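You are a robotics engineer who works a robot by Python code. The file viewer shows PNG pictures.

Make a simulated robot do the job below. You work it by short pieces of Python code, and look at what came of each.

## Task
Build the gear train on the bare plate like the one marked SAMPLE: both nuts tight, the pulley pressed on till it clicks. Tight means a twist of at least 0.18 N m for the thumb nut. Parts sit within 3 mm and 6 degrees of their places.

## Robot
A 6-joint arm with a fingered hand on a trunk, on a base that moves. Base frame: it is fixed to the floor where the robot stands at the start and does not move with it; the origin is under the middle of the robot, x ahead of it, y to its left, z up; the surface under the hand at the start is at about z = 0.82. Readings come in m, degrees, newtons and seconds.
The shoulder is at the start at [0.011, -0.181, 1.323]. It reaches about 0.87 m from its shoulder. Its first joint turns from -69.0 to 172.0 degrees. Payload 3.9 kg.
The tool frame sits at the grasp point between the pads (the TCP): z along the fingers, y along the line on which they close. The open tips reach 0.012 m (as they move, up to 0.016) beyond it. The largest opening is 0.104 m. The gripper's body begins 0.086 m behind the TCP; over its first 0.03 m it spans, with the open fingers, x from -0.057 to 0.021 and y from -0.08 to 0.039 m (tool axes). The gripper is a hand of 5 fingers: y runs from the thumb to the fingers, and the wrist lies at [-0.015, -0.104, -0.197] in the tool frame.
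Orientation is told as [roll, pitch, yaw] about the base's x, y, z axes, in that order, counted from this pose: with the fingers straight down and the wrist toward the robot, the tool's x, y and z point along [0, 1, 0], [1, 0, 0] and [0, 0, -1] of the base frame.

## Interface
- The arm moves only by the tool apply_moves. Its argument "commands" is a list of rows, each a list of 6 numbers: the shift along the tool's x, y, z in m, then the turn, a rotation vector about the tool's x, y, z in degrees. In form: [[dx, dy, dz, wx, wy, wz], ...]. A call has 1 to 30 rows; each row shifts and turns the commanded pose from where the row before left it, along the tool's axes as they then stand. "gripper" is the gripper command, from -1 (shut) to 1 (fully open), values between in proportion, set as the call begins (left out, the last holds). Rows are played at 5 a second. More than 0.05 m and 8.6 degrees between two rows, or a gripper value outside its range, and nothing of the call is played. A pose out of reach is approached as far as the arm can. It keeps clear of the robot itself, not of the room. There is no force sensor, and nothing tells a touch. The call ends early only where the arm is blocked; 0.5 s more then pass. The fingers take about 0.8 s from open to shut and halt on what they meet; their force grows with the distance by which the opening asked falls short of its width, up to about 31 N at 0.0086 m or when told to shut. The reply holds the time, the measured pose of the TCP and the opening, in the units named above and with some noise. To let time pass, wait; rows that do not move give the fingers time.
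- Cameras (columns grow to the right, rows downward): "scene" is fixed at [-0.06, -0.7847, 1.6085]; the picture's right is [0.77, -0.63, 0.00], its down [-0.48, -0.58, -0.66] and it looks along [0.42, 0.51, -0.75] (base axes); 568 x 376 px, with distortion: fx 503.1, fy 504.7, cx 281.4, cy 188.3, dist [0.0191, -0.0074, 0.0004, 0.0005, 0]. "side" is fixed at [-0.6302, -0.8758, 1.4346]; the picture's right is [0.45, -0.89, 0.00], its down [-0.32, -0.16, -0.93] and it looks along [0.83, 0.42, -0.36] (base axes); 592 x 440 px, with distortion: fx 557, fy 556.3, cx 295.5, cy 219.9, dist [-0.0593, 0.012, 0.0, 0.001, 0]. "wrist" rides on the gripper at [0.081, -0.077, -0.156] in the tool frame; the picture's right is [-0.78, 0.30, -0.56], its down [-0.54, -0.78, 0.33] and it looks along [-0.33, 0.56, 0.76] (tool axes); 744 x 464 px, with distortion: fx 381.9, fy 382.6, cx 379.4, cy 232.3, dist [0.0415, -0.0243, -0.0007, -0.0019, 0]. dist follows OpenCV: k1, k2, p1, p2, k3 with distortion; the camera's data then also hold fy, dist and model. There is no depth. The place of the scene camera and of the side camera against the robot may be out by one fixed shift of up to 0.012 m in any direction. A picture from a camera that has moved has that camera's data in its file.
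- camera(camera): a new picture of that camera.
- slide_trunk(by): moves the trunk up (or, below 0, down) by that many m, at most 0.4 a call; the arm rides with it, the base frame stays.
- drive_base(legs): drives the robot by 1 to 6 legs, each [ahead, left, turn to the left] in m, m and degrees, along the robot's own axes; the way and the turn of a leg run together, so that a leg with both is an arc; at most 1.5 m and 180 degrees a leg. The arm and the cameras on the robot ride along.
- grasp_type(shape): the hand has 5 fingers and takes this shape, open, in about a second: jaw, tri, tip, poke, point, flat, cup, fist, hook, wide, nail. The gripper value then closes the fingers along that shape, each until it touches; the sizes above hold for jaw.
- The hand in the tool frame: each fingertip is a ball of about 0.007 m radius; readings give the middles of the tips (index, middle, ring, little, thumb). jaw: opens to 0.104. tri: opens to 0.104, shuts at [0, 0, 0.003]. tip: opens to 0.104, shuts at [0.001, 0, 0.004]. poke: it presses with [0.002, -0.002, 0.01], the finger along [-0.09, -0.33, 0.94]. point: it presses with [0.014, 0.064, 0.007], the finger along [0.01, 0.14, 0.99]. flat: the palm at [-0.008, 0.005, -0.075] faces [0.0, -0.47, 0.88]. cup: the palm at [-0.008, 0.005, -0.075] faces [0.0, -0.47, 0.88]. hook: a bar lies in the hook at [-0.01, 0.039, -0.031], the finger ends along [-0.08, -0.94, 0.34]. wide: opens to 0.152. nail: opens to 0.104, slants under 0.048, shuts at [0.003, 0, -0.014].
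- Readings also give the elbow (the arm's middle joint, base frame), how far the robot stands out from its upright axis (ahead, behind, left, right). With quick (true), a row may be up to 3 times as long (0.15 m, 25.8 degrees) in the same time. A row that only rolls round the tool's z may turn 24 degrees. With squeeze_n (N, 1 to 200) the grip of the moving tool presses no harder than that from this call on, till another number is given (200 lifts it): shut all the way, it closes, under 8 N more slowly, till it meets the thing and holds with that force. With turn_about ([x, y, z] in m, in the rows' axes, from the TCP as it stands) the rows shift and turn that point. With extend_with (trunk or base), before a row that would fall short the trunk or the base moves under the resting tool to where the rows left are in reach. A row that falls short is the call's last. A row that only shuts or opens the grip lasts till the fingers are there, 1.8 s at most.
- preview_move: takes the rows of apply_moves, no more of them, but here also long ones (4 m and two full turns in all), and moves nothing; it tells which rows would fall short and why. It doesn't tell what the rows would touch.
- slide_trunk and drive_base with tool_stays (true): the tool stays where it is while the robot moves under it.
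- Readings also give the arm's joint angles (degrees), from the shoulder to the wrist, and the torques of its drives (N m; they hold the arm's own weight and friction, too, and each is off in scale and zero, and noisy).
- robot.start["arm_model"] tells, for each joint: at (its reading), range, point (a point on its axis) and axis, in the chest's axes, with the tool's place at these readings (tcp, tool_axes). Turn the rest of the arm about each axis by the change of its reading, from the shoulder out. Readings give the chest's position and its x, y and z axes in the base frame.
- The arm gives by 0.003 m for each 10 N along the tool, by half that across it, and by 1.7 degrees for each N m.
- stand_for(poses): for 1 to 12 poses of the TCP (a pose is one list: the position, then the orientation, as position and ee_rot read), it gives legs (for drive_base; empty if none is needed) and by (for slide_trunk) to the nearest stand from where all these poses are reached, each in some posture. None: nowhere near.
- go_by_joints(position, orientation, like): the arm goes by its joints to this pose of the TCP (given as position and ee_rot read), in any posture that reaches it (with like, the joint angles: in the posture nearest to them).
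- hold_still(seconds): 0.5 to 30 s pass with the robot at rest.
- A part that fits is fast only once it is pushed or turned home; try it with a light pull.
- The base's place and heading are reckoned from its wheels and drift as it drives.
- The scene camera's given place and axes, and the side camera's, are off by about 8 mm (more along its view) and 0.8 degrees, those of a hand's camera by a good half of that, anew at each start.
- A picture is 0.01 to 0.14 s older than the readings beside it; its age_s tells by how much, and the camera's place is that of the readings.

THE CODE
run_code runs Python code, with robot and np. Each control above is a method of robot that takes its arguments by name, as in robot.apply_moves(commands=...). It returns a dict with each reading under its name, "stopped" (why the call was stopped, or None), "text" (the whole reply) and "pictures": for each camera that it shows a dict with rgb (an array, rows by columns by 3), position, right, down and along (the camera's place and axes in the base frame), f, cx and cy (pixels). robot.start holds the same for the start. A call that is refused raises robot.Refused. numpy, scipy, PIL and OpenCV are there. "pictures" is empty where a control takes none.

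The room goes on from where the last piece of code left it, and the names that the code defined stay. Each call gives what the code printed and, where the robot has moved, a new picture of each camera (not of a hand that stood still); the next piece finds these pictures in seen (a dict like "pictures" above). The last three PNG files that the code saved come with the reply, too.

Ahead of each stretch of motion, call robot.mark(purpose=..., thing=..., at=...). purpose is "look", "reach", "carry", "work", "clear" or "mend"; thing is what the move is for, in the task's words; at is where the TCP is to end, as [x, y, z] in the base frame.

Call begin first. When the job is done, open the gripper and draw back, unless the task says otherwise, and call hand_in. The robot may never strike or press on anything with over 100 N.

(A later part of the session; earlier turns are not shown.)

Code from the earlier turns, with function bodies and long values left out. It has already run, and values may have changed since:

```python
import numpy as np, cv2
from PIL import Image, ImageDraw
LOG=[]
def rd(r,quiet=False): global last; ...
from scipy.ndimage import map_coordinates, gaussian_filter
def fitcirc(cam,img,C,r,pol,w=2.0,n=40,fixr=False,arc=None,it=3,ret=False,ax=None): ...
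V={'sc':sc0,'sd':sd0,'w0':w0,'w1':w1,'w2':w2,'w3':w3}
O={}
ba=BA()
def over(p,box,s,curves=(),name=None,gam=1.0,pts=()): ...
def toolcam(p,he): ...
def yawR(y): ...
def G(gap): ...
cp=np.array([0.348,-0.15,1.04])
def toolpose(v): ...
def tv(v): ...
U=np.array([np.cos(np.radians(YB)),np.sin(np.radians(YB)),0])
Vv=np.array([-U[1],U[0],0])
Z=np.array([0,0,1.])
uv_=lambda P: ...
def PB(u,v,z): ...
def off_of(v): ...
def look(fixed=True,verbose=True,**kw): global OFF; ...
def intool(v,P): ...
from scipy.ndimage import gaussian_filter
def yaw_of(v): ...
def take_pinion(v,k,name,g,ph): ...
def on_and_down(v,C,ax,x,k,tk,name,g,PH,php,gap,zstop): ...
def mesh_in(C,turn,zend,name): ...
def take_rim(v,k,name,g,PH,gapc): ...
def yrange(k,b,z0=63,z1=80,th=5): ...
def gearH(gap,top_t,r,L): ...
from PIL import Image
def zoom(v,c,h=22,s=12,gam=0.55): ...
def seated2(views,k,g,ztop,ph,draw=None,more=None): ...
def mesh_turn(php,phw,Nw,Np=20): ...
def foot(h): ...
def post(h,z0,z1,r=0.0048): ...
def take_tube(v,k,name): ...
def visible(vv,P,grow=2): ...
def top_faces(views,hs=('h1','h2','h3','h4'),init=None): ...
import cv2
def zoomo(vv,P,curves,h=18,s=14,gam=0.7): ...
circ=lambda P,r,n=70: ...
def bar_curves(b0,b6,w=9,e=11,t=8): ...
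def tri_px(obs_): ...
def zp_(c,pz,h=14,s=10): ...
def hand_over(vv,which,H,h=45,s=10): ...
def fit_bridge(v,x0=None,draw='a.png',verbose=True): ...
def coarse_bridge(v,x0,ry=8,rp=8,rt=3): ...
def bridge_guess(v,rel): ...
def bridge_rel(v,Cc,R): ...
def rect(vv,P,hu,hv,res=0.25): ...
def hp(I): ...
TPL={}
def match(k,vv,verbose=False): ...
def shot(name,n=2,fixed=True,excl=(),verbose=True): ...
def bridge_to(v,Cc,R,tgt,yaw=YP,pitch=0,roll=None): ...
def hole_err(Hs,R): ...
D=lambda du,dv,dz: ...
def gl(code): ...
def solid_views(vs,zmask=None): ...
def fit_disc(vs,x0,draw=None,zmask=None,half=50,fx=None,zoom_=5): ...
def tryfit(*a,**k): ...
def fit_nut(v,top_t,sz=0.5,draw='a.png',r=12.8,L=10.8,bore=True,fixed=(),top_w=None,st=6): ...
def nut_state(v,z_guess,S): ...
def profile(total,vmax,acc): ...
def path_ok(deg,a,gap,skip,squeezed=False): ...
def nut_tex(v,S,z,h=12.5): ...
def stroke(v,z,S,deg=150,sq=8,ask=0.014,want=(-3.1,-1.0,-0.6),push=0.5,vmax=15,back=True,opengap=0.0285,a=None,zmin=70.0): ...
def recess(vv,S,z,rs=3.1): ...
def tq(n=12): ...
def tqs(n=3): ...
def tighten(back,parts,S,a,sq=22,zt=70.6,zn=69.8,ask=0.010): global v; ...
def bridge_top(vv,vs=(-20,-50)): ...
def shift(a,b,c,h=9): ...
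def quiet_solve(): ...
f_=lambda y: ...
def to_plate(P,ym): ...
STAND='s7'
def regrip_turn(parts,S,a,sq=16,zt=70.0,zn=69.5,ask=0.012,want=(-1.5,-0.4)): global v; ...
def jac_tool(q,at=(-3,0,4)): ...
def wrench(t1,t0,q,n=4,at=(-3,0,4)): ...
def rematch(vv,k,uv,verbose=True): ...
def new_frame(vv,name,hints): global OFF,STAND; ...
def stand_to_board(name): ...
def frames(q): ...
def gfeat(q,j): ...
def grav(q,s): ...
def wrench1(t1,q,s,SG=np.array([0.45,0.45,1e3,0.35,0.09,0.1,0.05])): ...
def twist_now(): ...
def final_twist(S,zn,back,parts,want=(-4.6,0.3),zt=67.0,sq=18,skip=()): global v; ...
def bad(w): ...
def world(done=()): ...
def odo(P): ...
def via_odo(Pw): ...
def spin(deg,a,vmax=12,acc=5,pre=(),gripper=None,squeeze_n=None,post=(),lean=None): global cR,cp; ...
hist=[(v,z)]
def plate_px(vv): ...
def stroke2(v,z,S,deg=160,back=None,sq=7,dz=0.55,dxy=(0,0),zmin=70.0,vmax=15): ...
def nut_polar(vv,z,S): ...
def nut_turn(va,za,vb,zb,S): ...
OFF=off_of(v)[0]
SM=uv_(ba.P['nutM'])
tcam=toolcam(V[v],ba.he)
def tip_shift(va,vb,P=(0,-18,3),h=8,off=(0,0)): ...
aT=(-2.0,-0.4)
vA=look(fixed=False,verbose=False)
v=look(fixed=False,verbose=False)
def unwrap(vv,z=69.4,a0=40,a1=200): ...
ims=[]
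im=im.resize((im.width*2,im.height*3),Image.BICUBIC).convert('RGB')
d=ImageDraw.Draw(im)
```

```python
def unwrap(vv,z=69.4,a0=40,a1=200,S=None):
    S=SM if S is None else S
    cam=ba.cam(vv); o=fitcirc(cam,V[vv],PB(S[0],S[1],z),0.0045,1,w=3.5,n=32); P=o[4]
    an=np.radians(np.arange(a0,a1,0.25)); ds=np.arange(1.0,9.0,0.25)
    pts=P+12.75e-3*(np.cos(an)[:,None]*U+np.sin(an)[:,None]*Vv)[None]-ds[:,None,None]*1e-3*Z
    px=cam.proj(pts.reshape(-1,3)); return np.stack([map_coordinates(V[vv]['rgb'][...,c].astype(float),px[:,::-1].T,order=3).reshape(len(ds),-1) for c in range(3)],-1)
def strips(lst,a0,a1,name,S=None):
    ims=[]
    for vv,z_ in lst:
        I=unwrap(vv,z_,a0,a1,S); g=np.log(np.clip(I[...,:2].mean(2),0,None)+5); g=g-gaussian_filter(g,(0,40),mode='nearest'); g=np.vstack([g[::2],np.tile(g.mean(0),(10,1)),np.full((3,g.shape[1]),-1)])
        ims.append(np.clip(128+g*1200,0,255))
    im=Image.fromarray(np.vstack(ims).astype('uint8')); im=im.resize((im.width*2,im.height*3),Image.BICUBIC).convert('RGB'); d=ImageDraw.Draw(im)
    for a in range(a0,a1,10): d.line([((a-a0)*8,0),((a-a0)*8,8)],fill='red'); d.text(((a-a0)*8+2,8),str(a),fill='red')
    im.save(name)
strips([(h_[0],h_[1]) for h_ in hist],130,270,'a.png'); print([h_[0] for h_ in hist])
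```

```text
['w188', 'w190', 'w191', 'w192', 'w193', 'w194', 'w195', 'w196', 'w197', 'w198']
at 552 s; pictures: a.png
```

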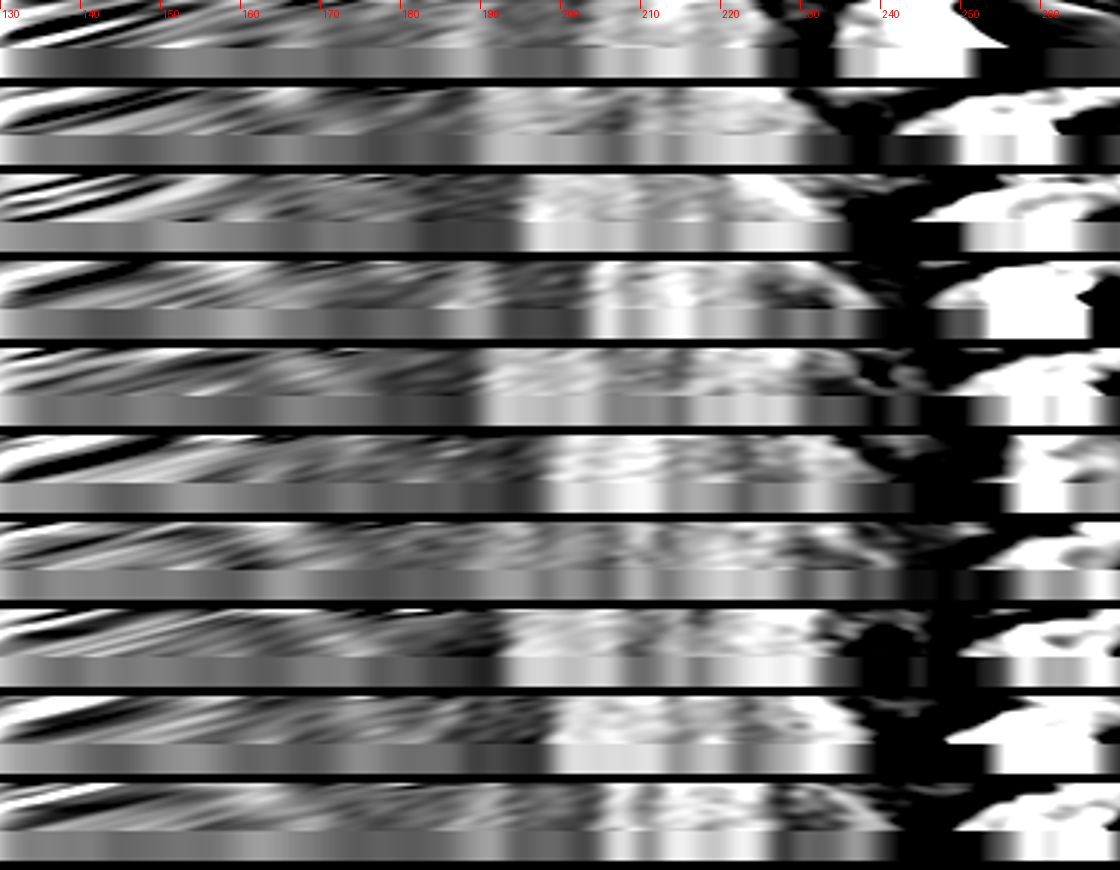

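```python
SDx=np.array([0.7,-79.2,69.4]); lst=[]
for i in range(172,183):
    vv='w%d'%i
    if vv in V:
        try:
            o_=fitcirc(ba.cam(vv),V[vv],PB(*SDx),0.0045,1,w=3.5,n=32)
            print(vv,ba.stand[vv],V[vv].get('t'),round(yaw_of(vv),1),np.round(o_[0],1),round(o_[1]*1e3,2),intool(vv,o_[4]),recess(vv,SDx,69.4)); lst.append((vv,69.4))
        except Exception as e: print(vv,e)
strips(lst,40,200,'a.png',SDx)
```

```text
w172 s6 None 45.0 [376.9 299.4] 4.66 [-2.5 -1.1  0.7] (2.0, 109)
w173 s6 None -5.0 [377.6 297.5] 4.46 [-2.5  0.   0.7] (1.44, 64)
w174 s6 None -54.8 [382.3 301.6] 4.48 [-5.3 -0.9 -0. ] (1.44, 69)
w175 s7 None 44.0 [371.4 303.9] 4.64 [-0.6 -4.5  1. ] (1.66, 116)
w176 s7 None 4.6 [380.8 298.1] 4.56 [-3.7  0.1 -0.4] (1.7, 80)
w177 s8 None 5.4 [381.6 311.7] 4.5 [-6.6 -5.9 -0.2] (1.54, 77)
w178 s8 None 17.3 [383.9 298.8] 4.57 [-4.4 -0.5 -2.6] (1.76, 99)
w179 s8 None -6.6 [386.4 300.5] 4.42 [-6.2 -0.3 -2.1] (1.54, 70)
w180 s8 None 5.2 [377.6 297.5] 4.49 [-2.4 -0.1  0.5] (1.54, 79)
w181 s8 None 5.2 [379.9 297.3] 4.46 [-2.7 -0.3 -1.3] (1.46, 69)
w182 s8 None -19.5 [381.9 294.4] 4.46 [-1.9  0.3 -3.8] (1.58, 65)
at 552 s; pictures: a.png
```

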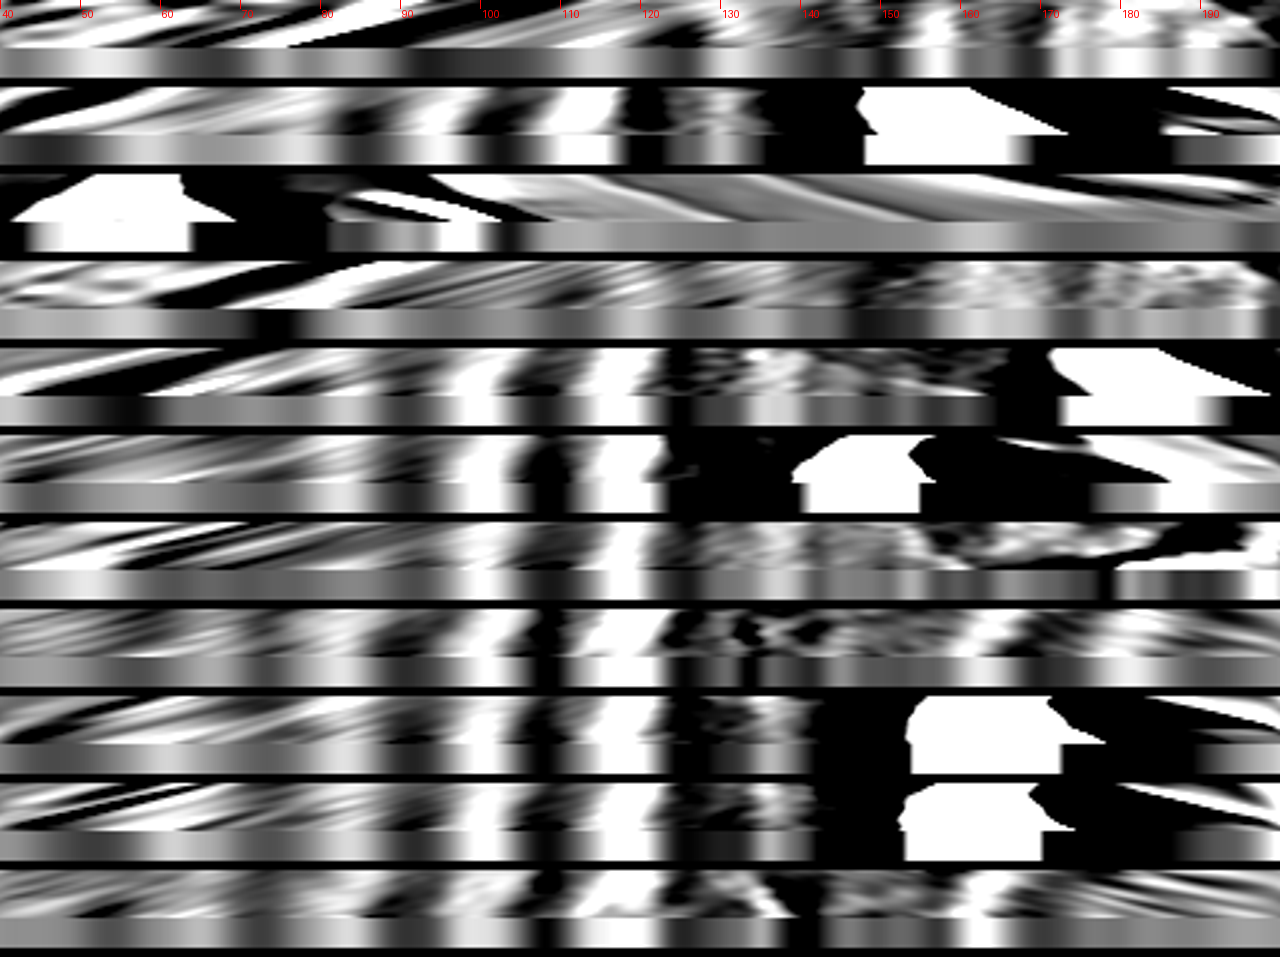

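```python
robot.mark(purpose='work',thing='second thumb nut',at=[float(t) for t in cp])
r=spin(0,aT,pre=[(-2.0,-0.1,0.2),(0,0,0)]); wq=twist_now()
v=look(fixed=False,verbose=False); nut_state(v,69.4,SM); print(intool(v,PB(SM[0],SM[1],69.4)))
Image.fromarray(zoom(v,(378,298),h=60,s=7)).save('a.png')
```

```text
t 553.0 rows 2 yaw -2.8 yaw err -0.34 err [2.7 2.5 0.9] gap 0.018 tq [-1.95, 0.68, -0.15]
   F [-4.   2.6  1.3] twist 0.02 tips [[5.9, 16.3, 3.4], [-11.5, 15.8, 4.6], [0.0, -18.0, 2.3]]
no features
w207 tool [ 0.4038 -0.174   0.9205] [  0.3049  -0.1392 -10.1555] read [0.407, -0.1898, 0.9199] [0.2, -0.2, -15.5]
off [-0.5 18.3  1.5] features 2
w207 bore px [379.42 295.55] r 4.56 rms 0.21 z 69.60 miss 0.25 px in tool [-2.1  0.2 -1.5] tool z 68.30 lag 1.53
[-2.1  0.2 -1.3]
at 553 s; pictures: scene, wrist, side, a.png
```

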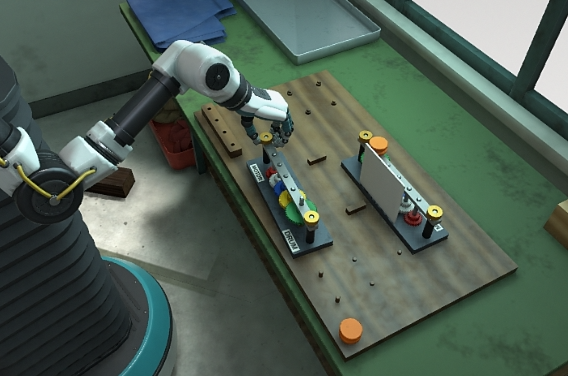

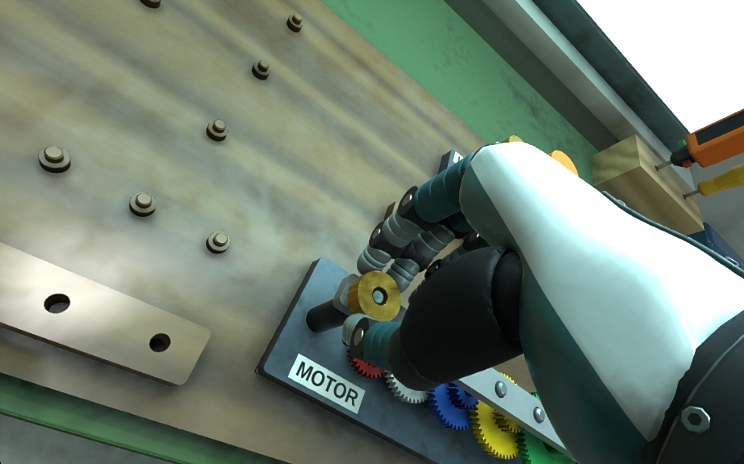

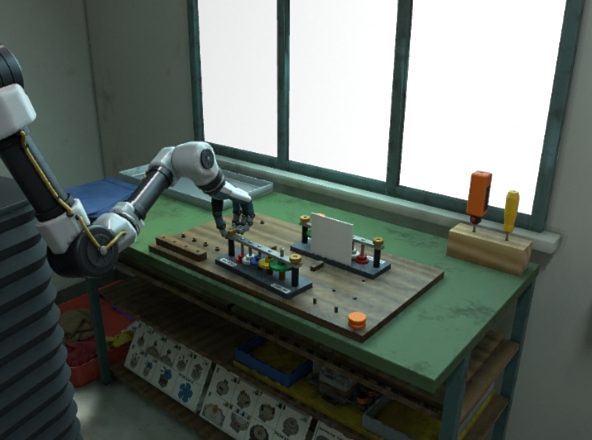

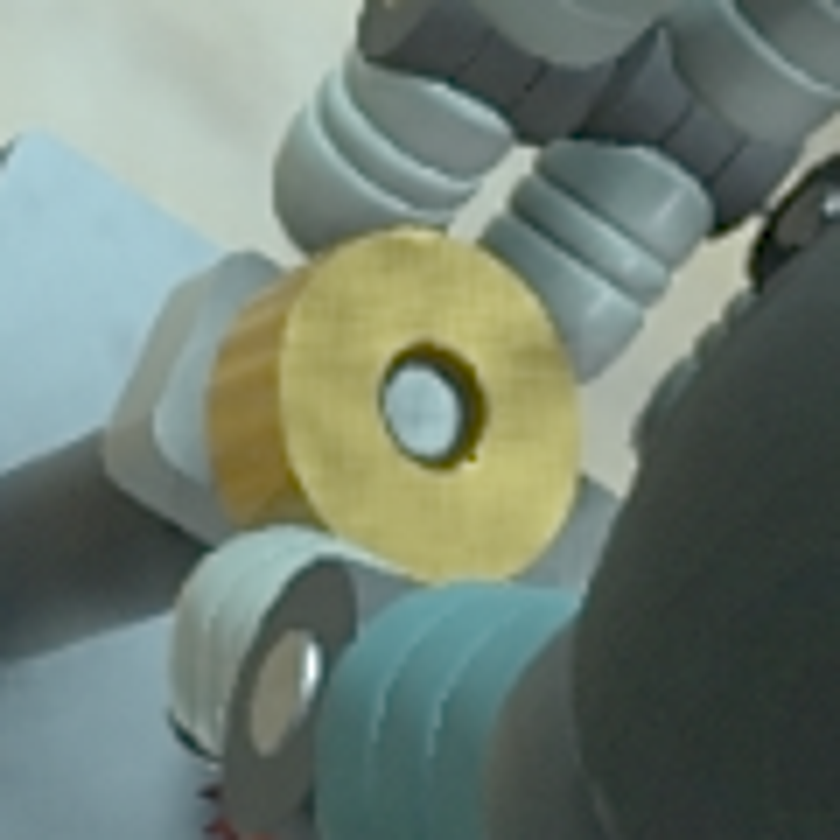

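```python
L_=[e for e in LOG if 'joint torques' in e]
for i,e in enumerate(L_):
    if 445<e['time_s']<454 or e['time_s']>541:
        q=np.array(e['joint angles']); s=np.sign(q-np.array(L_[i-1]['joint angles'])); wq,sd=wrench1(e['joint torques'],q,s); R_=yawR(e['ee_rot'][2])
        print(e['time_s'],np.round(np.array(e['position'])*1e3,1),np.round(e['ee_rot'],1),'Ftool',np.round(R_.T@wq[:3],1),'tw %.2f'%wq[5],np.round(np.array(e['fingertips'])[[0,1,2,4]]*1e3,1).tolist())
print(np.round(sd,2))
```

```text
445.1 [ 342.1 -390.   919. ] [  0.   -0.5 -22.3] Ftool [ 0.5  0.5 -0.2] tw 0.17 [[6.2, 21.8, 4.1], [-11.4, 20.8, 3.6], [-27.0, 23.0, 0.2], [-0.9, -24.0, 3.3]]
446.1 [ 340.1 -394.3  922.6] [ -0.3  -0.1 -10.3] Ftool [ 0.5 -0.  -0.4] tw 0.04 [[6.2, 21.8, 4.1], [-11.4, 20.8, 3.6], [-27.0, 23.0, 0.2], [0.5, -22.9, 3.4]]
447.4 [ 340.1 -394.5  922.5] [ -0.3  -0.2 -10.4] Ftool [ 1.  -0.7  0.1] tw -0.03 [[7.3, 15.8, 3.9], [-10.7, 17.1, 3.8], [-27.7, 10.7, 0.3], [0.1, -17.2, 3.2]]
448.4 [ 339.5 -393.6  920.3] [ -0.4  -0.3 -10.4] Ftool [ 1.6 -0.5 -5.6] tw -0.04 [[6.6, 16.7, 3.3], [-10.7, 17.1, 3.8], [-27.7, 10.7, 0.3], [0.1, -17.2, 3.2]]
448.7 [ 339.4 -393.6  920.2] [ -0.4  -0.3 -10.4] Ftool [ 2.8 -1.  -7.1] tw 0.04 [[6.6, 16.7, 3.3], [-12.0, 16.2, 3.7], [-27.7, 10.7, 0.3], [0.1, -17.2, 3.2]]
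449.5 [ 339.4 -391.2  919.4] [ -0.3  -0.1 -10.5] Ftool [ 4.6 -1.8 -5.8] tw -0.01 [[7.8, 13.7, 3.1], [-11.0, 16.9, 4.3], [-27.7, 10.7, 0.3], [1.2, -15.5, 2.6]]
450.1 [ 339.8 -392.5  919.8] [ -0.3  -0.3 -17. ] Ftool [ 4.7 -2.7 -6.6] tw 0.02 [[7.8, 13.7, 3.1], [-11.0, 16.9, 4.3], [-27.7, 10.7, 0.3], [-1.0, -14.9, 2.3]]
450.6 [ 340.5 -391.3  920.6] [  0.1  -0.1 -22.9] Ftool [ 5.1 -4.4 -3.7] tw 0.17 [[7.9, 13.3, 2.9], [-11.0, 16.9, 4.3], [-27.7, 10.7, 0.3], [-2.6, -14.7, 1.9]]
451.4 [ 340.6 -391.4  920.4] [ -0.2  -0.2 -28.8] Ftool [ 3.6 -8.3 -5.3] tw 0.28 [[9.4, 12.3, 3.1], [-11.0, 16.9, 4.3], [-27.7, 10.7, 0.3], [-4.2, -15.4, 2.0]]
452.1 [ 340.8 -391.6  920.3] [  0.3  -0.1 -34.6] Ftool [ 2.4 -6.5 -3.8] tw 0.40 [[8.3, 13.3, 2.4], [-11.0, 16.9, 4.3], [-27.7, 10.7, 0.3], [-4.8, -14.3, 1.9]]
453.3 [ 340.9 -394.3  918.8] [  0.1  -0.2 -35.1] Ftool [0.1 0.2 0.2] tw -0.08 [[6.3, 21.8, 4.3], [-11.1, 22.2, 3.4], [-27.4, 22.3, -0.4], [-1.3, -23.1, 2.1]]
541.4 [ 398.4 -183.   919.6] [ 0.1  0.1 -4.1] Ftool [ 0.4  0.2 -0.2] tw 0.02 [[5.5, 21.1, 4.3], [-10.7, 21.1, 3.8], [-27.3, 22.4, 0.2], [0.3, -23.0, 2.9]]
542.7 [ 395.8 -185.7  917.9] [ 0.1  0.1 -4.1] Ftool [ 0.1 -0.3  1.7] tw 0.06 [[5.9, 15.8, 4.8], [-10.7, 17.0, 4.0], [-27.5, 12.1, 0.0], [-0.3, -18.2, 2.9]]
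543.7 [ 395.9 -185.5  919.4] [ 0.1  0.1 -4.1] Ftool [ 4.8 -0.5  0. ] tw -0.06 [[9.2, 14.1, 3.5], [-12.6, 15.7, 4.3], [-27.5, 12.1, 0.0], [0.1, -16.1, 3.0]]
544.3 [ 395.9 -184.9  918.7] [  0.1   0.  -10.9] Ftool [ 4.3 -2.   0. ] tw 0.13 [[9.2, 12.8, 3.7], [-12.0, 17.0, 4.2], [-27.5, 12.1, 0.0], [0.2, -15.2, 2.3]]
545.0 [ 398.2 -183.4  918.3] [  0.    0.2 -17. ] Ftool [ 1.7 -5.8 -0.1] tw 0.10 [[6.7, 11.0, 3.0], [-12.1, 15.8, 4.2], [-27.7, 9.9, 0.0], [0.0, -13.0, 2.1]]
545.7 [ 397.5 -184.3  918.9] [ -0.1  -0.2 -22.6] Ftool [ 0.3 -4.2  1.4] tw 0.19 [[8.6, 9.3, 3.0], [-12.1, 15.8, 4.2], [-28.3, 8.7, 0.4], [-2.5, -13.3, 1.2]]
546.3 [ 397.3 -185.   924.9] [  0.5  -0.6 -29. ] Ftool [  3.6  -8.9 -10.1] tw -0.10 [[6.6, -3.7, -1.9], [-11.5, 23.3, 6.6], [-28.3, 8.7, 0.4], [-1.1, 0.1, -2.8]]
548.2 [ 400.2 -188.7  918.3] [  0.   -0.2 -28.9] Ftool [-2.2  4.2 -0.6] tw 0.01 [[6.5, 36.5, 5.4], [-10.8, 20.8, 3.0], [-27.9, 22.1, 0.6], [0.3, -23.4, 3.7]]
549.6 [ 407.1 -190.5  919.5] [-0.1  0.1 -3.9] Ftool [-0.3  0.9  0.8] tw -0.07 [[6.7, 20.8, 4.4], [-10.8, 20.8, 3.0], [-27.9, 22.1, 0.6], [-0.1, -23.1, 3.6]]
551.4 [ 406.5 -189.7  918.8] [ 0.1  0.1 -3.4] Ftool [2.8 0.7 0.8] tw 0.02 [[6.2, 16.2, 3.4], [-10.9, 17.0, 3.7], [-28.6, 13.2, -0.3], [0.1, -19.4, 3.5]]
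552.4 [ 406.3 -189.7  919. ] [  0.1  -0.2 -15.5] Ftool [ 1.5 -2.  -0.6] tw -0.04 [[5.9, 16.3, 3.4], [-10.9, 17.0, 3.7], [-27.6, 12.7, 0.5], [-0.7, -18.0, 2.1]]
553.0 [ 407.  -189.8  919.9] [  0.2  -0.2 -15.5] Ftool [ 1.4 -4.6 -1.3] tw 0.02 [[5.9, 16.3, 3.4], [-11.5, 15.8, 4.6], [-27.6, 12.7, 0.5], [0.0, -18.0, 2.3]]
0.07
at 553 s; pictures: none, as the robot has not moved
```

```python
robot.mark(purpose='work',thing='second thumb nut',at=[float(t) for t in cp-0.0022*Z])
aT=(-1.8,0.5); tw=[]
r=spin(0,aT,pre=[(-0.3,-0.9,2.2),(0,0,0)],gripper=-1,squeeze_n=200); wq=twist_now()
for dg in (7,6,6,5):
    r=spin(dg,aT,vmax=7,acc=7); wq=twist_now(); tw.append(round(float(wq[5]),2)); ft=np.array(last['fingertips'])*1e3
    if r['stopped'] or ft[4,0]>3 or ft[4,0]<-5.2 or ft[0,1]<10.3 or (len(tw)>=2 and wq[5]>=0.33 and ft[4,0]<-3.0) or np.linalg.norm(wq[:2])>9.5: break
r=spin(0,aT,pre=[(0,0,0),(0,0,-1.5),(0,0,-1.0)],gripper=G(0.030)); print(tw); wq=twist_now()
v=look(verbose=False); z=nut_state(v,69.4,SM); print(recess(v,SM,69.4),plate_px(v),yaw_of(v))
Image.fromarray(zoom(v,(378,298),h=60,s=7)).save('a.png')
```

```text
t 553.9 rows 2 yaw -2.8 yaw err -0.44 err [1.7 2.5 1. ] gap 0.0154 tq [-1.85, 0.76, -0.12]
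   F [-4.2  3.2  1.8] twist 0.03 tips [[6.7, 15.9, 4.6], [-11.9, 16.5, 3.0], [1.1, -14.4, 2.1]]
t 554.5 rows 1 yaw -9.6 yaw err -0.24 err [2.7 3.9 2.6] gap 0.0151 tq [-2.06, 0.61, -0.03]
   F [-4.9  4.2  2.4] twist 0.17 tips [[5.7, 14.4, 3.8], [-12.7, 15.4, 3.4], [0.0, -15.1, 1.6]]
t 555.0 rows 1 yaw -15.4 yaw err -0.04 err [2.9 4.2 2.1] gap 0.0149 tq [-2.18, 0.48, -0.06]
   F [-5.1  4.   1.9] twist 0.14 tips [[5.7, 14.4, 3.8], [-13.4, 17.6, 3.9], [-1.5, -14.8, 2.4]]
t 555.6 rows 1 yaw -21.5 yaw err -0.04 err [6.5 2.2 2.9] gap 0.0106 tq [-1.75, -1.2, -0.35]
   F [-7.2 -3.3  3.9] twist -0.01 tips [[7.0, 8.1, 2.0], [-12.1, 13.2, 3.5], [10.4, 6.0, -5.6]]
t 557.6 rows 3 yaw -22.0 yaw err -0.54 err [2.8 2.5 0. ] gap 0.0306 tq [-2.29, 0.35, -0.21]
[0.17, 0.14, -0.01]
   F [-5.5  2.4 -0.4] twist -0.05 tips [[6.6, 23.2, 3.8], [-12.1, 22.3, 3.3], [-0.4, -26.2, 4.2]]
no features
w208 tool [ 0.4046 -0.1752  0.9168] [  0.1712   0.1424 -29.2754] read [0.4068, -0.19, 0.9193] [0.2, 0.1, -34.7]
off [ 0.6 17.3 -2.5] features 0
w208 bore px [381.64 290.6 ] r 4.08 rms 0.56 z 70.26 miss 3.66 px in tool [-1.2 -0.4 -5.9] tool z 64.50 lag -2.53
(7.98, 1) {} -16.52541167916656
at 558 s; pictures: scene, wrist, side, a.png
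```

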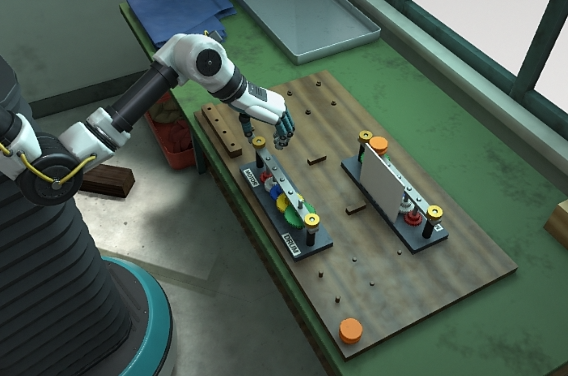

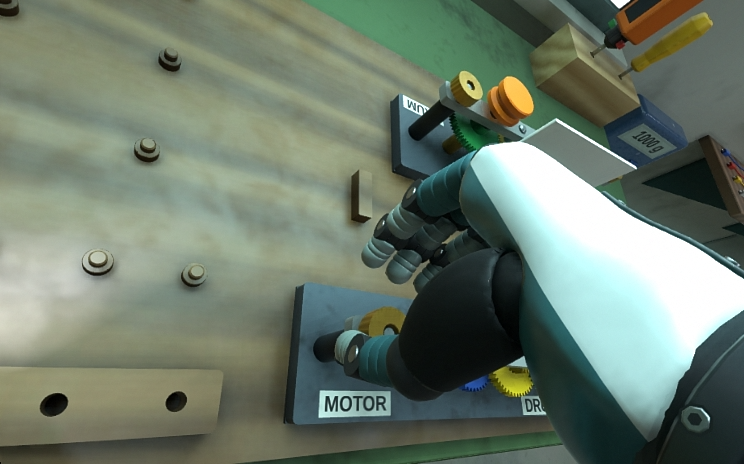

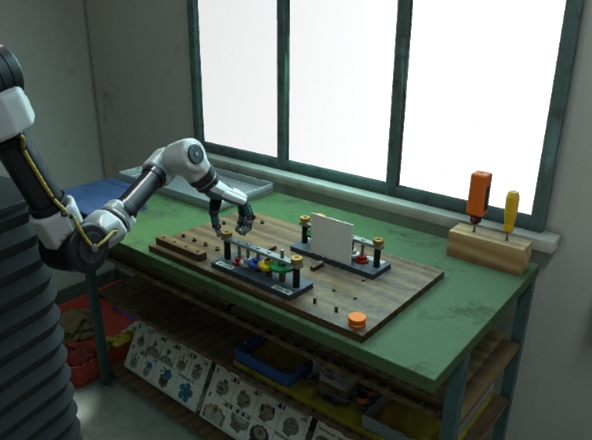

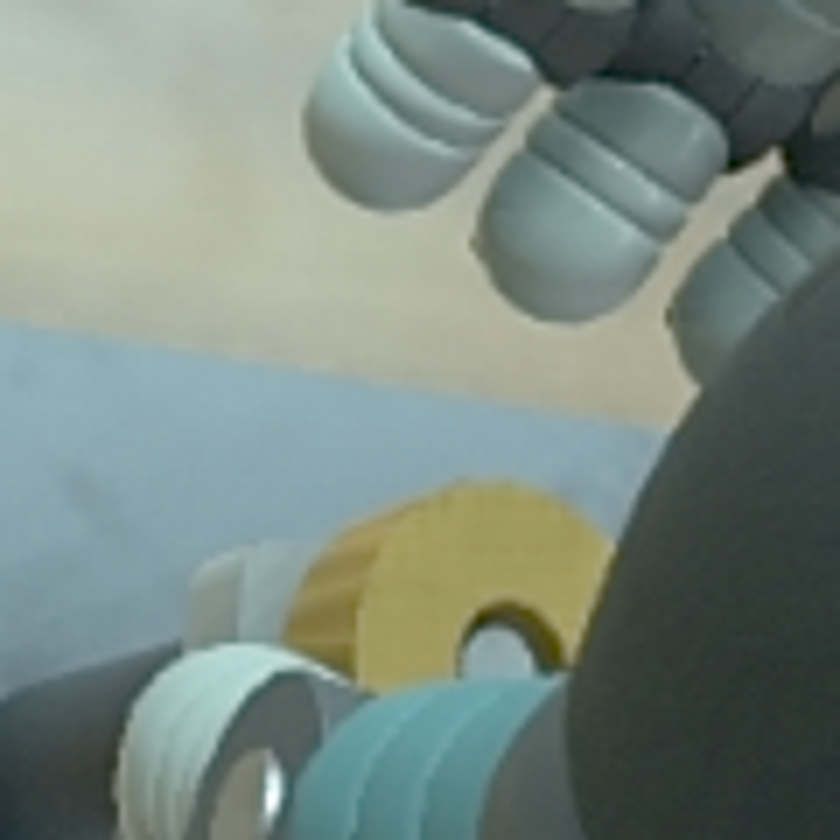

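```python
im=Image.fromarray(zoom(v,(400,345),h=120,s=5)); im.save('a.png')
print([(k,O[(k,w_)]) for k,w_ in O if w_==v], ba.stand[v])
def new_frame2(vv,name,hints):
    global STAND,OFF
    for k in [k for k,w_ in O if w_==vv]: O.pop((k,vv))
    old=STAND; ba.st[name]=ba.st[old].copy(); STAND=name; ba.stand[vv]=name
    for k,uv in hints.items(): O[(k,vv)]=np.array(uv,float); ba.sig[(k,vv)]=1.5
    quiet_solve(); quiet_solve()
    for k in TPL: match(k,vv,True)
    quiet_solve()
    for k in TPL: match(k,vv,True)
    quiet_solve(); s=ba.st[name]-ba.st[old]; print('\nstand change',np.round(s[:3]*1e3,1),np.round(np.degrees(s[3:]),2)); tv(vv)
    print([(k,np.round(O[(k,w_)]-ba.cam(vv).proj(ba.P[k]),2).tolist()) for k,w_ in O if w_==vv]); OFF=off_of(vv)[0]; print('OFF',OFF*1e3)
new_frame2(v,'s11',{'LM1':(336,403),'LM2':(377,405),'nutM':(389.5,333)})
cam=ba.cam(v); over(V[v],(270,260,570,450),4,[],name='b.png',pts=[cam.proj(ba.P[k]) for k in ('LM1','LM2','LD1','LD2','nutM')])
print(intool(v,ba.P['nutM']),yaw_of(v),uv_(toolpose(v)[0]))
s_=robot.camera(camera='side')['pictures']['side']; Image.fromarray(zoom(s_,(265,265),h=70,s=7)).save('c.png')
```

```text
[] s10
LM1 w208 [0.15 0.04] 0.96 | LM2 w208 [-0.39  0.24] 0.93 | LD1 w208 [-4.15  1.29] 0.92 | LM1 w208 [ 0.02 -0.07] 0.98 | LM2 w208 [ 0.03 -0.  ] 0.95 | LD1 w208 [0.02 0.13] 0.94 | 
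stand change [13.9  2.   0.4] [-0.    0.01 -4.16]
w208 tool [ 0.4228 -0.1734  0.9175] [  0.093    0.1292 -33.42  ] read [0.4068, -0.19, 0.9193] [0.2, 0.1, -34.7]
[('LM1', [0.09, -0.0]), ('LM2', [-0.01, -0.01]), ('nutM', [-1.5, 0.27]), ('LD1', [-0.11, 0.04])]
OFF [18.8261 19.0639 -1.7663]
[-12.8 -14.5  -4.1] -20.66995868609734 [ 17.2 143.7  65.3]
at 558 s; pictures: a.png, b.png, c.png
```

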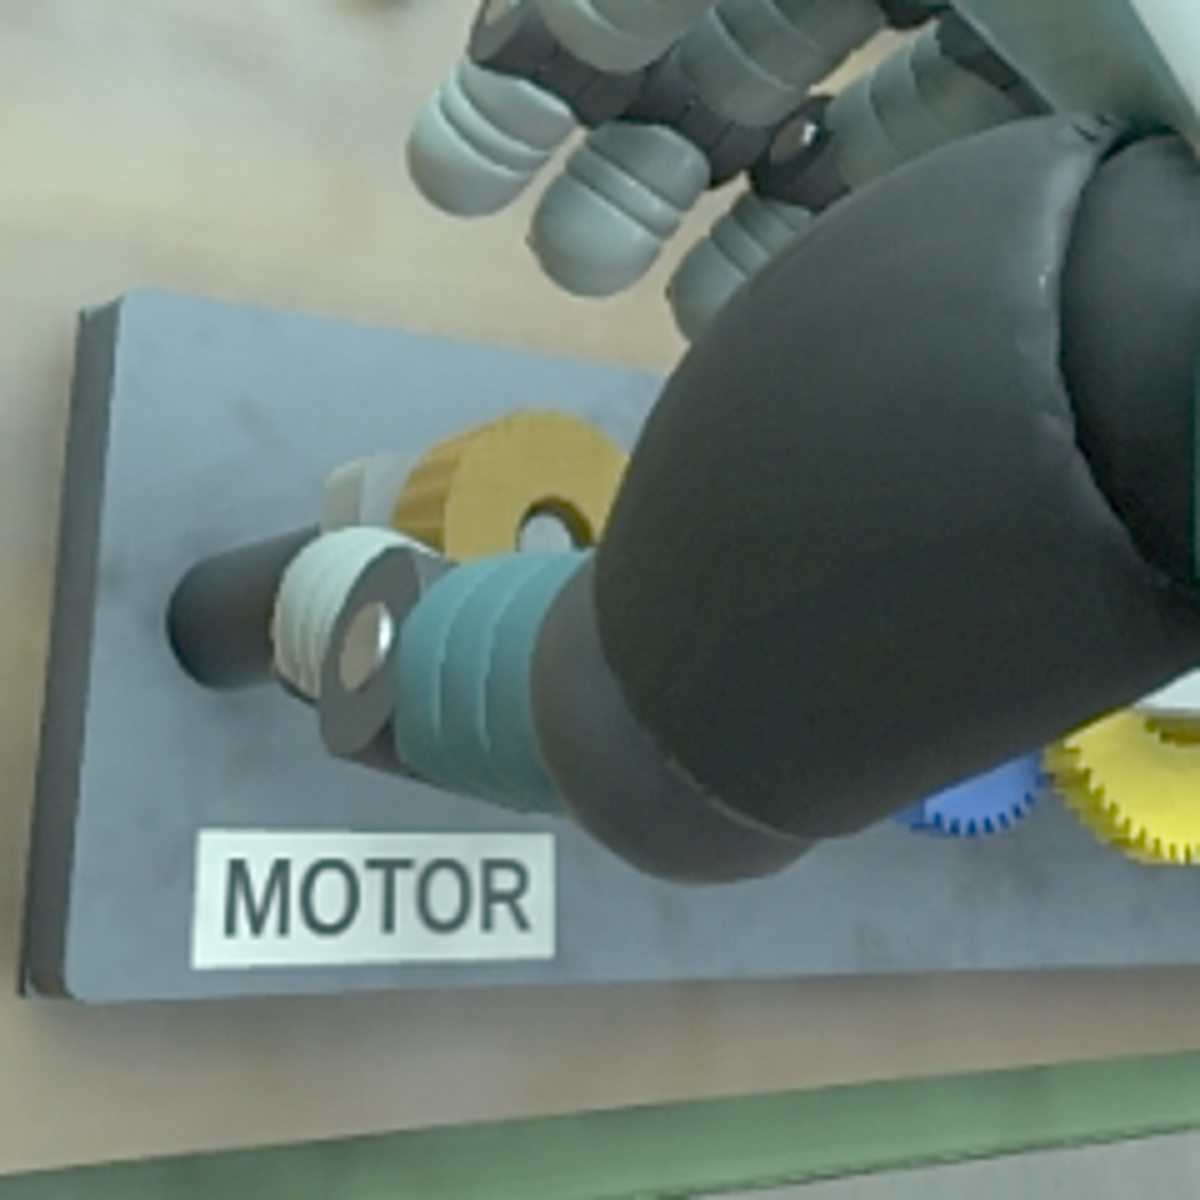

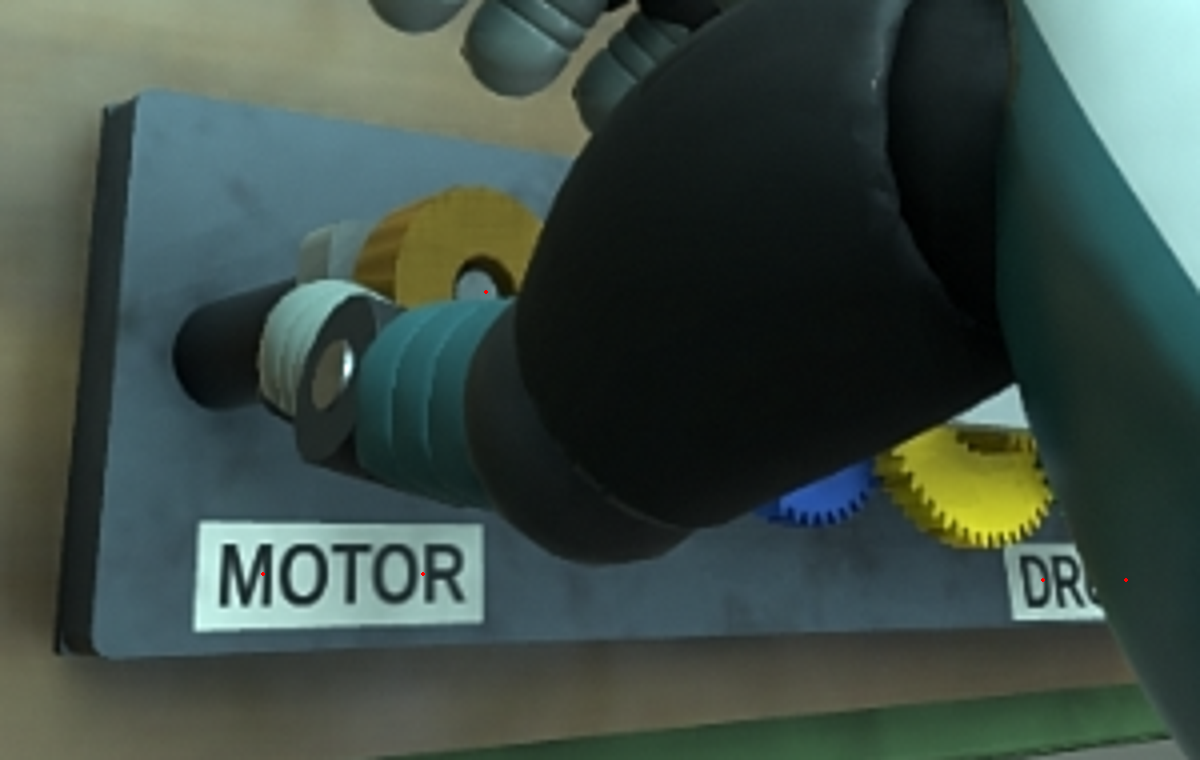

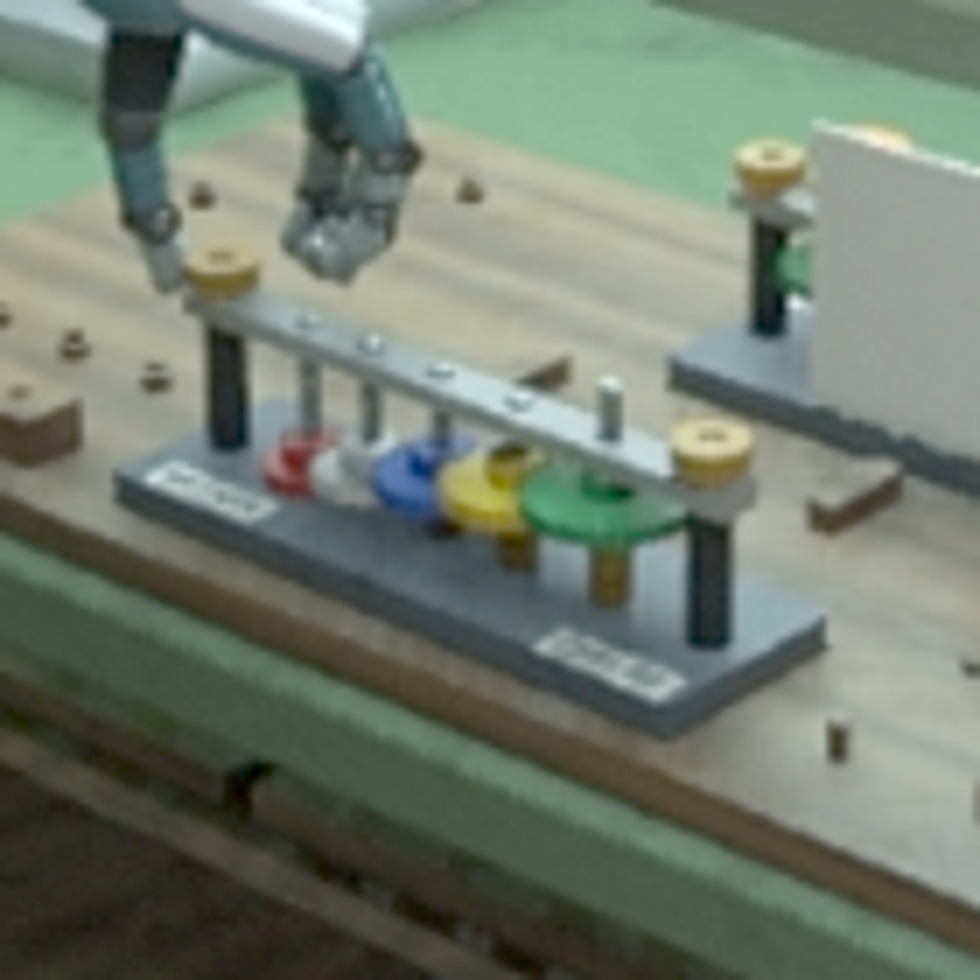

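```python
def rib_phase(vv,P,a0=75,a1=128):
    cam=ba.cam(vv); an=np.arange(a0,a1,0.25); ds=np.arange(1.5,8.5,0.25); ar=np.radians(an)
    pts=P+12.75e-3*(np.cos(ar)[:,None]*U+np.sin(ar)[:,None]*Vv)[None]-ds[:,None,None]*1e-3*Z
    px=cam.proj(pts.reshape(-1,3)); g=np.log(map_coordinates(V[vv]['rgb'][...,:2].astype(float).mean(2),px[:,::-1].T,order=3).reshape(len(ds),-1).clip(0)+5).mean(0)
    A=np.c_[np.ones_like(an),an-100,(an-100)**2,np.cos(ar*20),np.sin(ar*20)]; c=np.linalg.lstsq(A,g,rcond=None)[0]
    return round(float(np.degrees(np.arctan2(c[4],c[3]))/20%18),2),round(float(np.hypot(c[3],c[4])),3)
for vv in ('w199','w200','w202','w203','w204','w205','w206','w207'):
    o_=fitcirc(ba.cam(vv),V[vv],ba.P['nutM'],0.0045,1,w=3.5,n=32); print(vv,round(yaw_of(vv),1),rib_phase(vv,o_[4],80,125))
cam=ba.cam(v)
o_=fitcirc(cam,V[v],ba.P['nutM'],0.01275,-1,w=3,n=60,fixr=True,arc=(-40,70)); print(o_[:3] if o_ else None)
for P_ in (ba.P['nutM'],cam.onz(np.array([390.3,333.0]),ba.P['nutM'][2]))+((o_[4],) if o_ else ()): print(uv_(P_),rib_phase(v,P_,55,105))
for vv in ('w176','w177','w178','w179','w180','w181','w182'):
    o_=fitcirc(ba.cam(vv),V[vv],PB(*SDx),0.0045,1,w=3.5,n=32); print(vv,round(yaw_of(vv),1),rib_phase(vv,o_[4],80,125))
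from collections import Counter
print(Counter(e.get('shape') for e in L_))
for e in L_:
    if e.get('shape') in ('tri','tip'): print(e['time_s'],e['shape'],e['finger_gap'],np.round(np.array(e['fingertips'])*1e3,1).tolist())
```

```text
w199 -22.1 (13.43, 0.105)
w200 11.5 (13.8, 0.074)
w202 11.5 (13.61, 0.074)
w203 -10.8 (14.18, 0.093)
w204 14.4 (15.03, 0.073)
w205 14.8 (14.61, 0.071)
w206 2.5 (13.72, 0.09)
w207 2.6 (14.03, 0.092)
(array([390.8592, 333.5813]), 0.01275, 0.3501552604802436)
[ -0.9 136.8  69.3] (16.69, 0.085)
[ -1.  137.2  69.3] (16.52, 0.108)
[ -1.3 136.9  69.3] (14.76, 0.077)
w176 4.6 (9.39, 0.098)
w177 5.4 (9.96, 0.122)
w178 17.3 (9.96, 0.082)
w179 -6.6 (9.81, 0.11)
w180 5.2 (9.69, 0.108)
w181 5.2 (10.06, 0.105)
w182 -19.5 (9.47, 0.094)
Counter({'jaw': 219, 'tip': 51, 'nail': 12, 'tri': 5})
9.1 tri 0.1023 [[7.5, 58.7, 2.8], [-9.2, 59.8, 3.5], [-24.9, -8.2, -50.9], [-35.9, -9.9, -55.3], [0.3, -59.0, 1.8]]
14.2 tri 0.1023 [[7.5, 58.7, 2.8], [-9.2, 59.8, 3.5], [-25.2, -7.2, -55.5], [-35.7, -8.0, -61.9], [0.0, -59.4, 1.8]]
15.8 tri 0.0244 [[9.0, 17.6, 4.4], [-9.1, 18.2, 2.6], [-25.2, -7.2, -55.5], [-35.7, -8.0, -61.9], [-0.3, -19.7, 3.5]]
17.0 tri 0.0202 [[8.3, 18.6, 4.6], [-8.9, 18.2, 4.2], [-25.2, -7.2, -55.5], [-37.4, -8.1, -62.1], [0.0, -19.1, 2.8]]
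18.9 tri 0.0 [[7.0, -2.4, 1.5], [-9.0, 6.3, 3.9], [-24.3, -7.0, -61.8], [-35.9, -7.2, -67.9], [-0.9, -8.4, 2.8]]
19.8 tip 0.0918 [[1.9, 55.5, 3.1], [-9.3, -5.6, -43.8], [-25.0, -6.8, -56.9], [-36.6, -8.1, -63.2], [0.3, -54.7, 2.7]]
21.8 tip 0.0192 [[0.9, 14.8, 4.0], [-9.1, -3.2, -46.2], [-25.5, -7.1, -54.8], [-36.2, -8.0, -61.8], [-0.1, -17.1, 3.3]]
22.5 tip 0.0197 [[1.0, 15.8, 4.5], [-9.1, -3.2, -46.2], [-25.5, -7.1, -54.8], [-36.2, -8.0, -61.8], [-0.1, -17.1, 3.3]]
24.0 tip 0.0045 [[0.9, 8.2, 3.8], [-8.6, -2.9, -52.5], [-24.7, -6.1, -60.4], [-37.1, -7.7, -66.5], [-0.3, -9.3, 2.1]]
25.3 tip 0.0045 [[0.9, 8.2, 3.8], [-8.9, -1.5, -58.9], [-25.3, -5.1, -64.6], [-37.1, -6.2, -70.6], [-0.3, -9.3, 2.1]]
27.6 tip 0.0045 [[0.9, 8.2, 3.8], [-8.9, -1.5, -58.9], [-24.8, -4.3, -64.4], [-37.1, -6.2, -70.6], [1.6, -9.1, 2.0]]
28.9 tip 0.0045 [[0.9, 8.2, 3.8], [-8.9, -1.5, -58.9], [-24.8, -4.3, -64.4], [-37.1, -6.2, -70.6], [1.6, -9.1, 2.0]]
30.0 tip 0.0045 [[0.9, 8.2, 3.8], [-8.9, -1.5, -58.9], [-24.8, -4.3, -64.4], [-37.1, -6.2, -70.6], [1.6, -9.1, 2.0]]
30.9 tip 0.0208 [[1.0, 17.2, 4.5], [-8.7, -2.2, -53.5], [-24.1, -4.4, -62.0], [-36.2, -7.9, -68.5], [0.2, -19.1, 2.9]]
33.4 tip 0.0243 [[0.3, 18.3, 3.9], [-8.8, -3.7, -46.5], [-23.8, -6.9, -54.8], [-35.9, -8.7, -61.9], [0.2, -19.1, 2.9]]
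35.1 tip 0.0038 [[0.5, 6.2, 3.7], [-8.4, -4.4, -51.5], [-25.2, -7.6, -60.1], [-35.8, -6.7, -66.0], [-0.2, -10.1, 1.5]]
38.0 tip 0.0034 [[0.5, 6.2, 3.7], [-9.1, -1.9, -59.0], [-25.5, -4.2, -65.4], [-36.6, -6.3, -71.1], [1.4, -10.3, 1.9]]
39.7 tip 0.0034 [[0.5, 6.2, 3.7], [-9.1, -1.9, -59.0], [-25.5, -4.2, -65.4], [-36.6, -6.3, -71.1], [1.4, -10.3, 1.9]]
40.7 tip 0.004 [[0.5, 6.2, 3.7], [-9.1, -1.9, -59.0], [-25.5, -4.2, -65.4], [-36.6, -6.3, -71.1], [0.7, -9.9, 1.7]]
41.7 tip 0.0233 [[-0.2, 19.0, 3.6], [-8.5, -3.6, -54.2], [-25.3, -5.7, -61.0], [-36.2, -8.2, -66.8], [0.7, -20.6, 3.1]]
44.5 tip 0.0225 [[-0.1, 18.0, 4.2], [-8.0, -4.1, -47.1], [-24.5, -6.8, -56.3], [-36.7, -8.1, -61.2], [0.0, -19.1, 2.7]]
45.1 tip 0.0084 [[1.1, 11.5, 4.7], [-8.0, -4.1, -47.1], [-24.5, -6.8, -56.3], [-36.7, -8.1, -61.2], [0.1, -11.1, 2.5]]
45.9 tip 0.0036 [[2.5, 8.4, 3.8], [-7.6, -3.9, -50.9], [-24.9, -7.2, -59.3], [-36.5, -7.0, -65.0], [-2.0, -7.9, 1.9]]
49.2 tip 0.0036 [[1.5, 8.0, 4.9], [-7.6, -2.4, -59.1], [-25.1, -3.9, -66.1], [-36.8, -5.2, -71.8], [1.3, -8.5, 2.8]]
50.8 tip 0.0035 [[1.5, 8.0, 4.9], [-7.6, -2.4, -59.1], [-25.1, -3.9, -66.1], [-36.8, -5.2, -71.8], [1.3, -8.5, 2.8]]
51.9 tip 0.0041 [[1.5, 8.0, 4.9], [-7.6, -2.4, -59.1], [-25.1, -3.9, -66.1], [-36.8, -5.2, -71.8], [0.6, -8.3, 1.8]]
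52.8 tip 0.0219 [[0.3, 18.3, 4.0], [-8.2, -4.7, -54.4], [-24.8, -6.5, -62.2], [-36.9, -8.0, -67.5], [0.0, -17.7, 3.3]]
56.4 tip 0.0232 [[0.3, 18.3, 4.0], [-9.2, -3.9, -47.0], [-24.7, -6.7, -55.4], [-35.8, -8.5, -62.7], [-0.4, -19.7, 3.1]]
56.9 tip 0.0232 [[0.3, 18.3, 4.0], [-9.2, -3.9, -47.0], [-24.7, -6.7, -55.4], [-35.8, -8.5, -62.7], [-0.4, -19.7, 3.1]]
58.2 tip 0.0052 [[0.5, 5.1, 4.0], [-9.4, -3.9, -50.5], [-24.8, -6.6, -56.8], [-35.9, -6.5, -64.1], [0.2, -11.8, 2.8]]
61.7 tip 0.0027 [[0.5, 6.9, 4.3], [-9.8, -2.6, -58.9], [-25.6, -5.3, -65.9], [-37.0, -5.0, -70.9], [-0.2, -11.3, 2.5]]
63.6 tip 0.0051 [[2.0, 7.2, 3.0], [-9.8, -2.6, -58.9], [-25.6, -5.3, -65.9], [-37.0, -5.0, -70.9], [0.1, -9.9, 2.1]]
64.5 tip 0.0 [[1.0, 4.6, 4.3], [-9.0, -3.9, -47.3], [-24.9, -6.6, -56.1], [-35.5, -7.9, -61.0], [-1.2, -7.1, 3.1]]
66.9 tip 0.0147 [[1.6, 14.9, 4.5], [-9.0, -3.9, -47.3], [-24.9, -6.6, -56.1], [-35.5, -7.9, -61.0], [-0.2, -14.8, 3.2]]
68.1 tip 0.015 [[-0.4, 15.0, 4.6], [-9.0, -3.9, -47.3], [-24.9, -6.6, -56.1], [-35.5, -7.9, -61.0], [-0.2, -15.5, 2.9]]
68.7 tip 0.0161 [[0.7, 14.7, 3.6], [-9.0, -3.9, -47.3], [-24.9, -6.6, -56.1], [-35.5, -7.9, -61.0], [-0.2, -15.5, 2.9]]
69.8 tip 0.0001 [[2.7, 5.8, 5.3], [-8.8, -4.3, -47.4], [-24.9, -6.6, -56.1], [-35.5, -7.9, -61.0], [0.3, -10.2, 3.2]]
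70.9 tip 0.0001 [[1.9, 1.2, 2.1], [-9.2, -2.8, -56.4], [-25.2, -7.0, -63.2], [-36.1, -6.8, -68.3], [-1.0, -6.6, 2.8]]
76.5 tip 0.0047 [[0.3, 8.9, 4.1], [-8.8, -4.3, -46.4], [-24.8, -7.1, -56.0], [-37.4, -9.1, -61.4], [0.6, -9.0, 3.1]]
78.7 tip 0.0047 [[0.3, 8.9, 4.1], [-8.8, -4.3, -46.4], [-24.8, -7.1, -56.0], [-37.4, -9.1, -61.4], [0.6, -9.0, 3.1]]
80.2 tip 0.0047 [[0.8, 8.6, 3.2], [-8.8, -4.3, -46.4], [-24.8, -7.1, -56.0], [-37.4, -9.1, -61.4], [0.6, -9.0, 3.1]]
81.1 tip 0.0047 [[0.8, 8.6, 3.2], [-8.8, -4.3, -46.4], [-24.8, -7.1, -56.0], [-37.4, -9.1, -61.4], [0.6, -9.0, 3.1]]
82.8 tip 0.0173 [[0.6, 14.6, 4.0], [-8.8, -4.3, -46.4], [-24.8, -7.1, -56.0], [-37.4, -9.1, -61.4], [0.7, -15.8, 2.8]]
83.4 tip 0.0171 [[0.6, 14.6, 4.0], [-8.8, -4.3, -46.4], [-24.8, -7.1, -56.0], [-37.4, -9.1, -61.4], [0.7, -15.8, 2.8]]
84.5 tip 0.0068 [[2.3, 7.6, 2.8], [-8.9, -4.3, -50.7], [-25.3, -6.1, -59.2], [-36.0, -7.7, -65.3], [0.0, -8.7, 1.7]]
87.2 tip 0.0041 [[0.5, 6.7, 3.6], [-8.4, -4.1, -49.8], [-25.4, -7.4, -58.1], [-36.8, -7.7, -64.5], [0.4, -6.7, 2.5]]
88.3 tip 0.0152 [[1.7, 14.0, 3.6], [-8.5, -3.1, -47.3], [-25.4, -6.9, -55.9], [-35.6, -7.7, -61.7], [-0.9, -16.2, 3.3]]
89.1 tip 0.0153 [[1.7, 14.0, 3.6], [-8.5, -3.1, -47.3], [-25.4, -6.9, -55.9], [-35.6, -7.7, -61.7], [-0.9, -16.2, 3.3]]
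89.7 tip 0.0142 [[-0.3, 14.1, 4.3], [-8.5, -3.1, -47.3], [-25.4, -6.9, -55.9], [-35.6, -7.7, -61.7], [-0.9, -16.2, 3.3]]
91.4 tip 0.0027 [[0.7, 7.0, 4.2], [-8.9, -3.6, -56.7], [-25.4, -6.5, -64.6], [-35.8, -7.5, -68.6], [0.2, -10.5, 2.9]]
96.0 tip 0.0031 [[1.1, 8.1, 3.8], [-9.1, -3.3, -54.9], [-25.1, -6.4, -62.0], [-35.6, -6.6, -67.8], [0.2, -10.5, 2.9]]
97.2 tip 0.003 [[0.8, 9.7, 5.2], [-8.3, -3.1, -53.8], [-25.2, -5.9, -60.5], [-37.0, -6.6, -66.8], [0.6, -10.5, 3.1]]
98.2 tip 0.0031 [[0.1, 8.5, 3.7], [-8.3, -3.1, -53.8], [-25.2, -5.9, -60.5], [-37.0, -6.6, -66.8], [0.6, -10.5, 3.1]]
99.7 tip 0.0016 [[1.5, 8.3, 5.1], [-8.3, -3.1, -53.8], [-25.3, -6.2, -62.2], [-37.0, -6.6, -66.8], [0.3, -10.1, 2.5]]
100.6 tip 0.0182 [[0.6, 15.7, 4.3], [-8.1, -2.0, -52.0], [-24.3, -6.3, -60.5], [-35.9, -7.9, -64.4], [-0.2, -16.9, 2.8]]
104.1 tip 0.0195 [[0.6, 15.7, 4.3], [-8.2, -4.1, -46.9], [-24.6, -7.2, -54.0], [-36.8, -7.9, -61.7], [-0.2, -16.9, 2.8]]
at 558 s; pictures: none, as the robot has not moved
```

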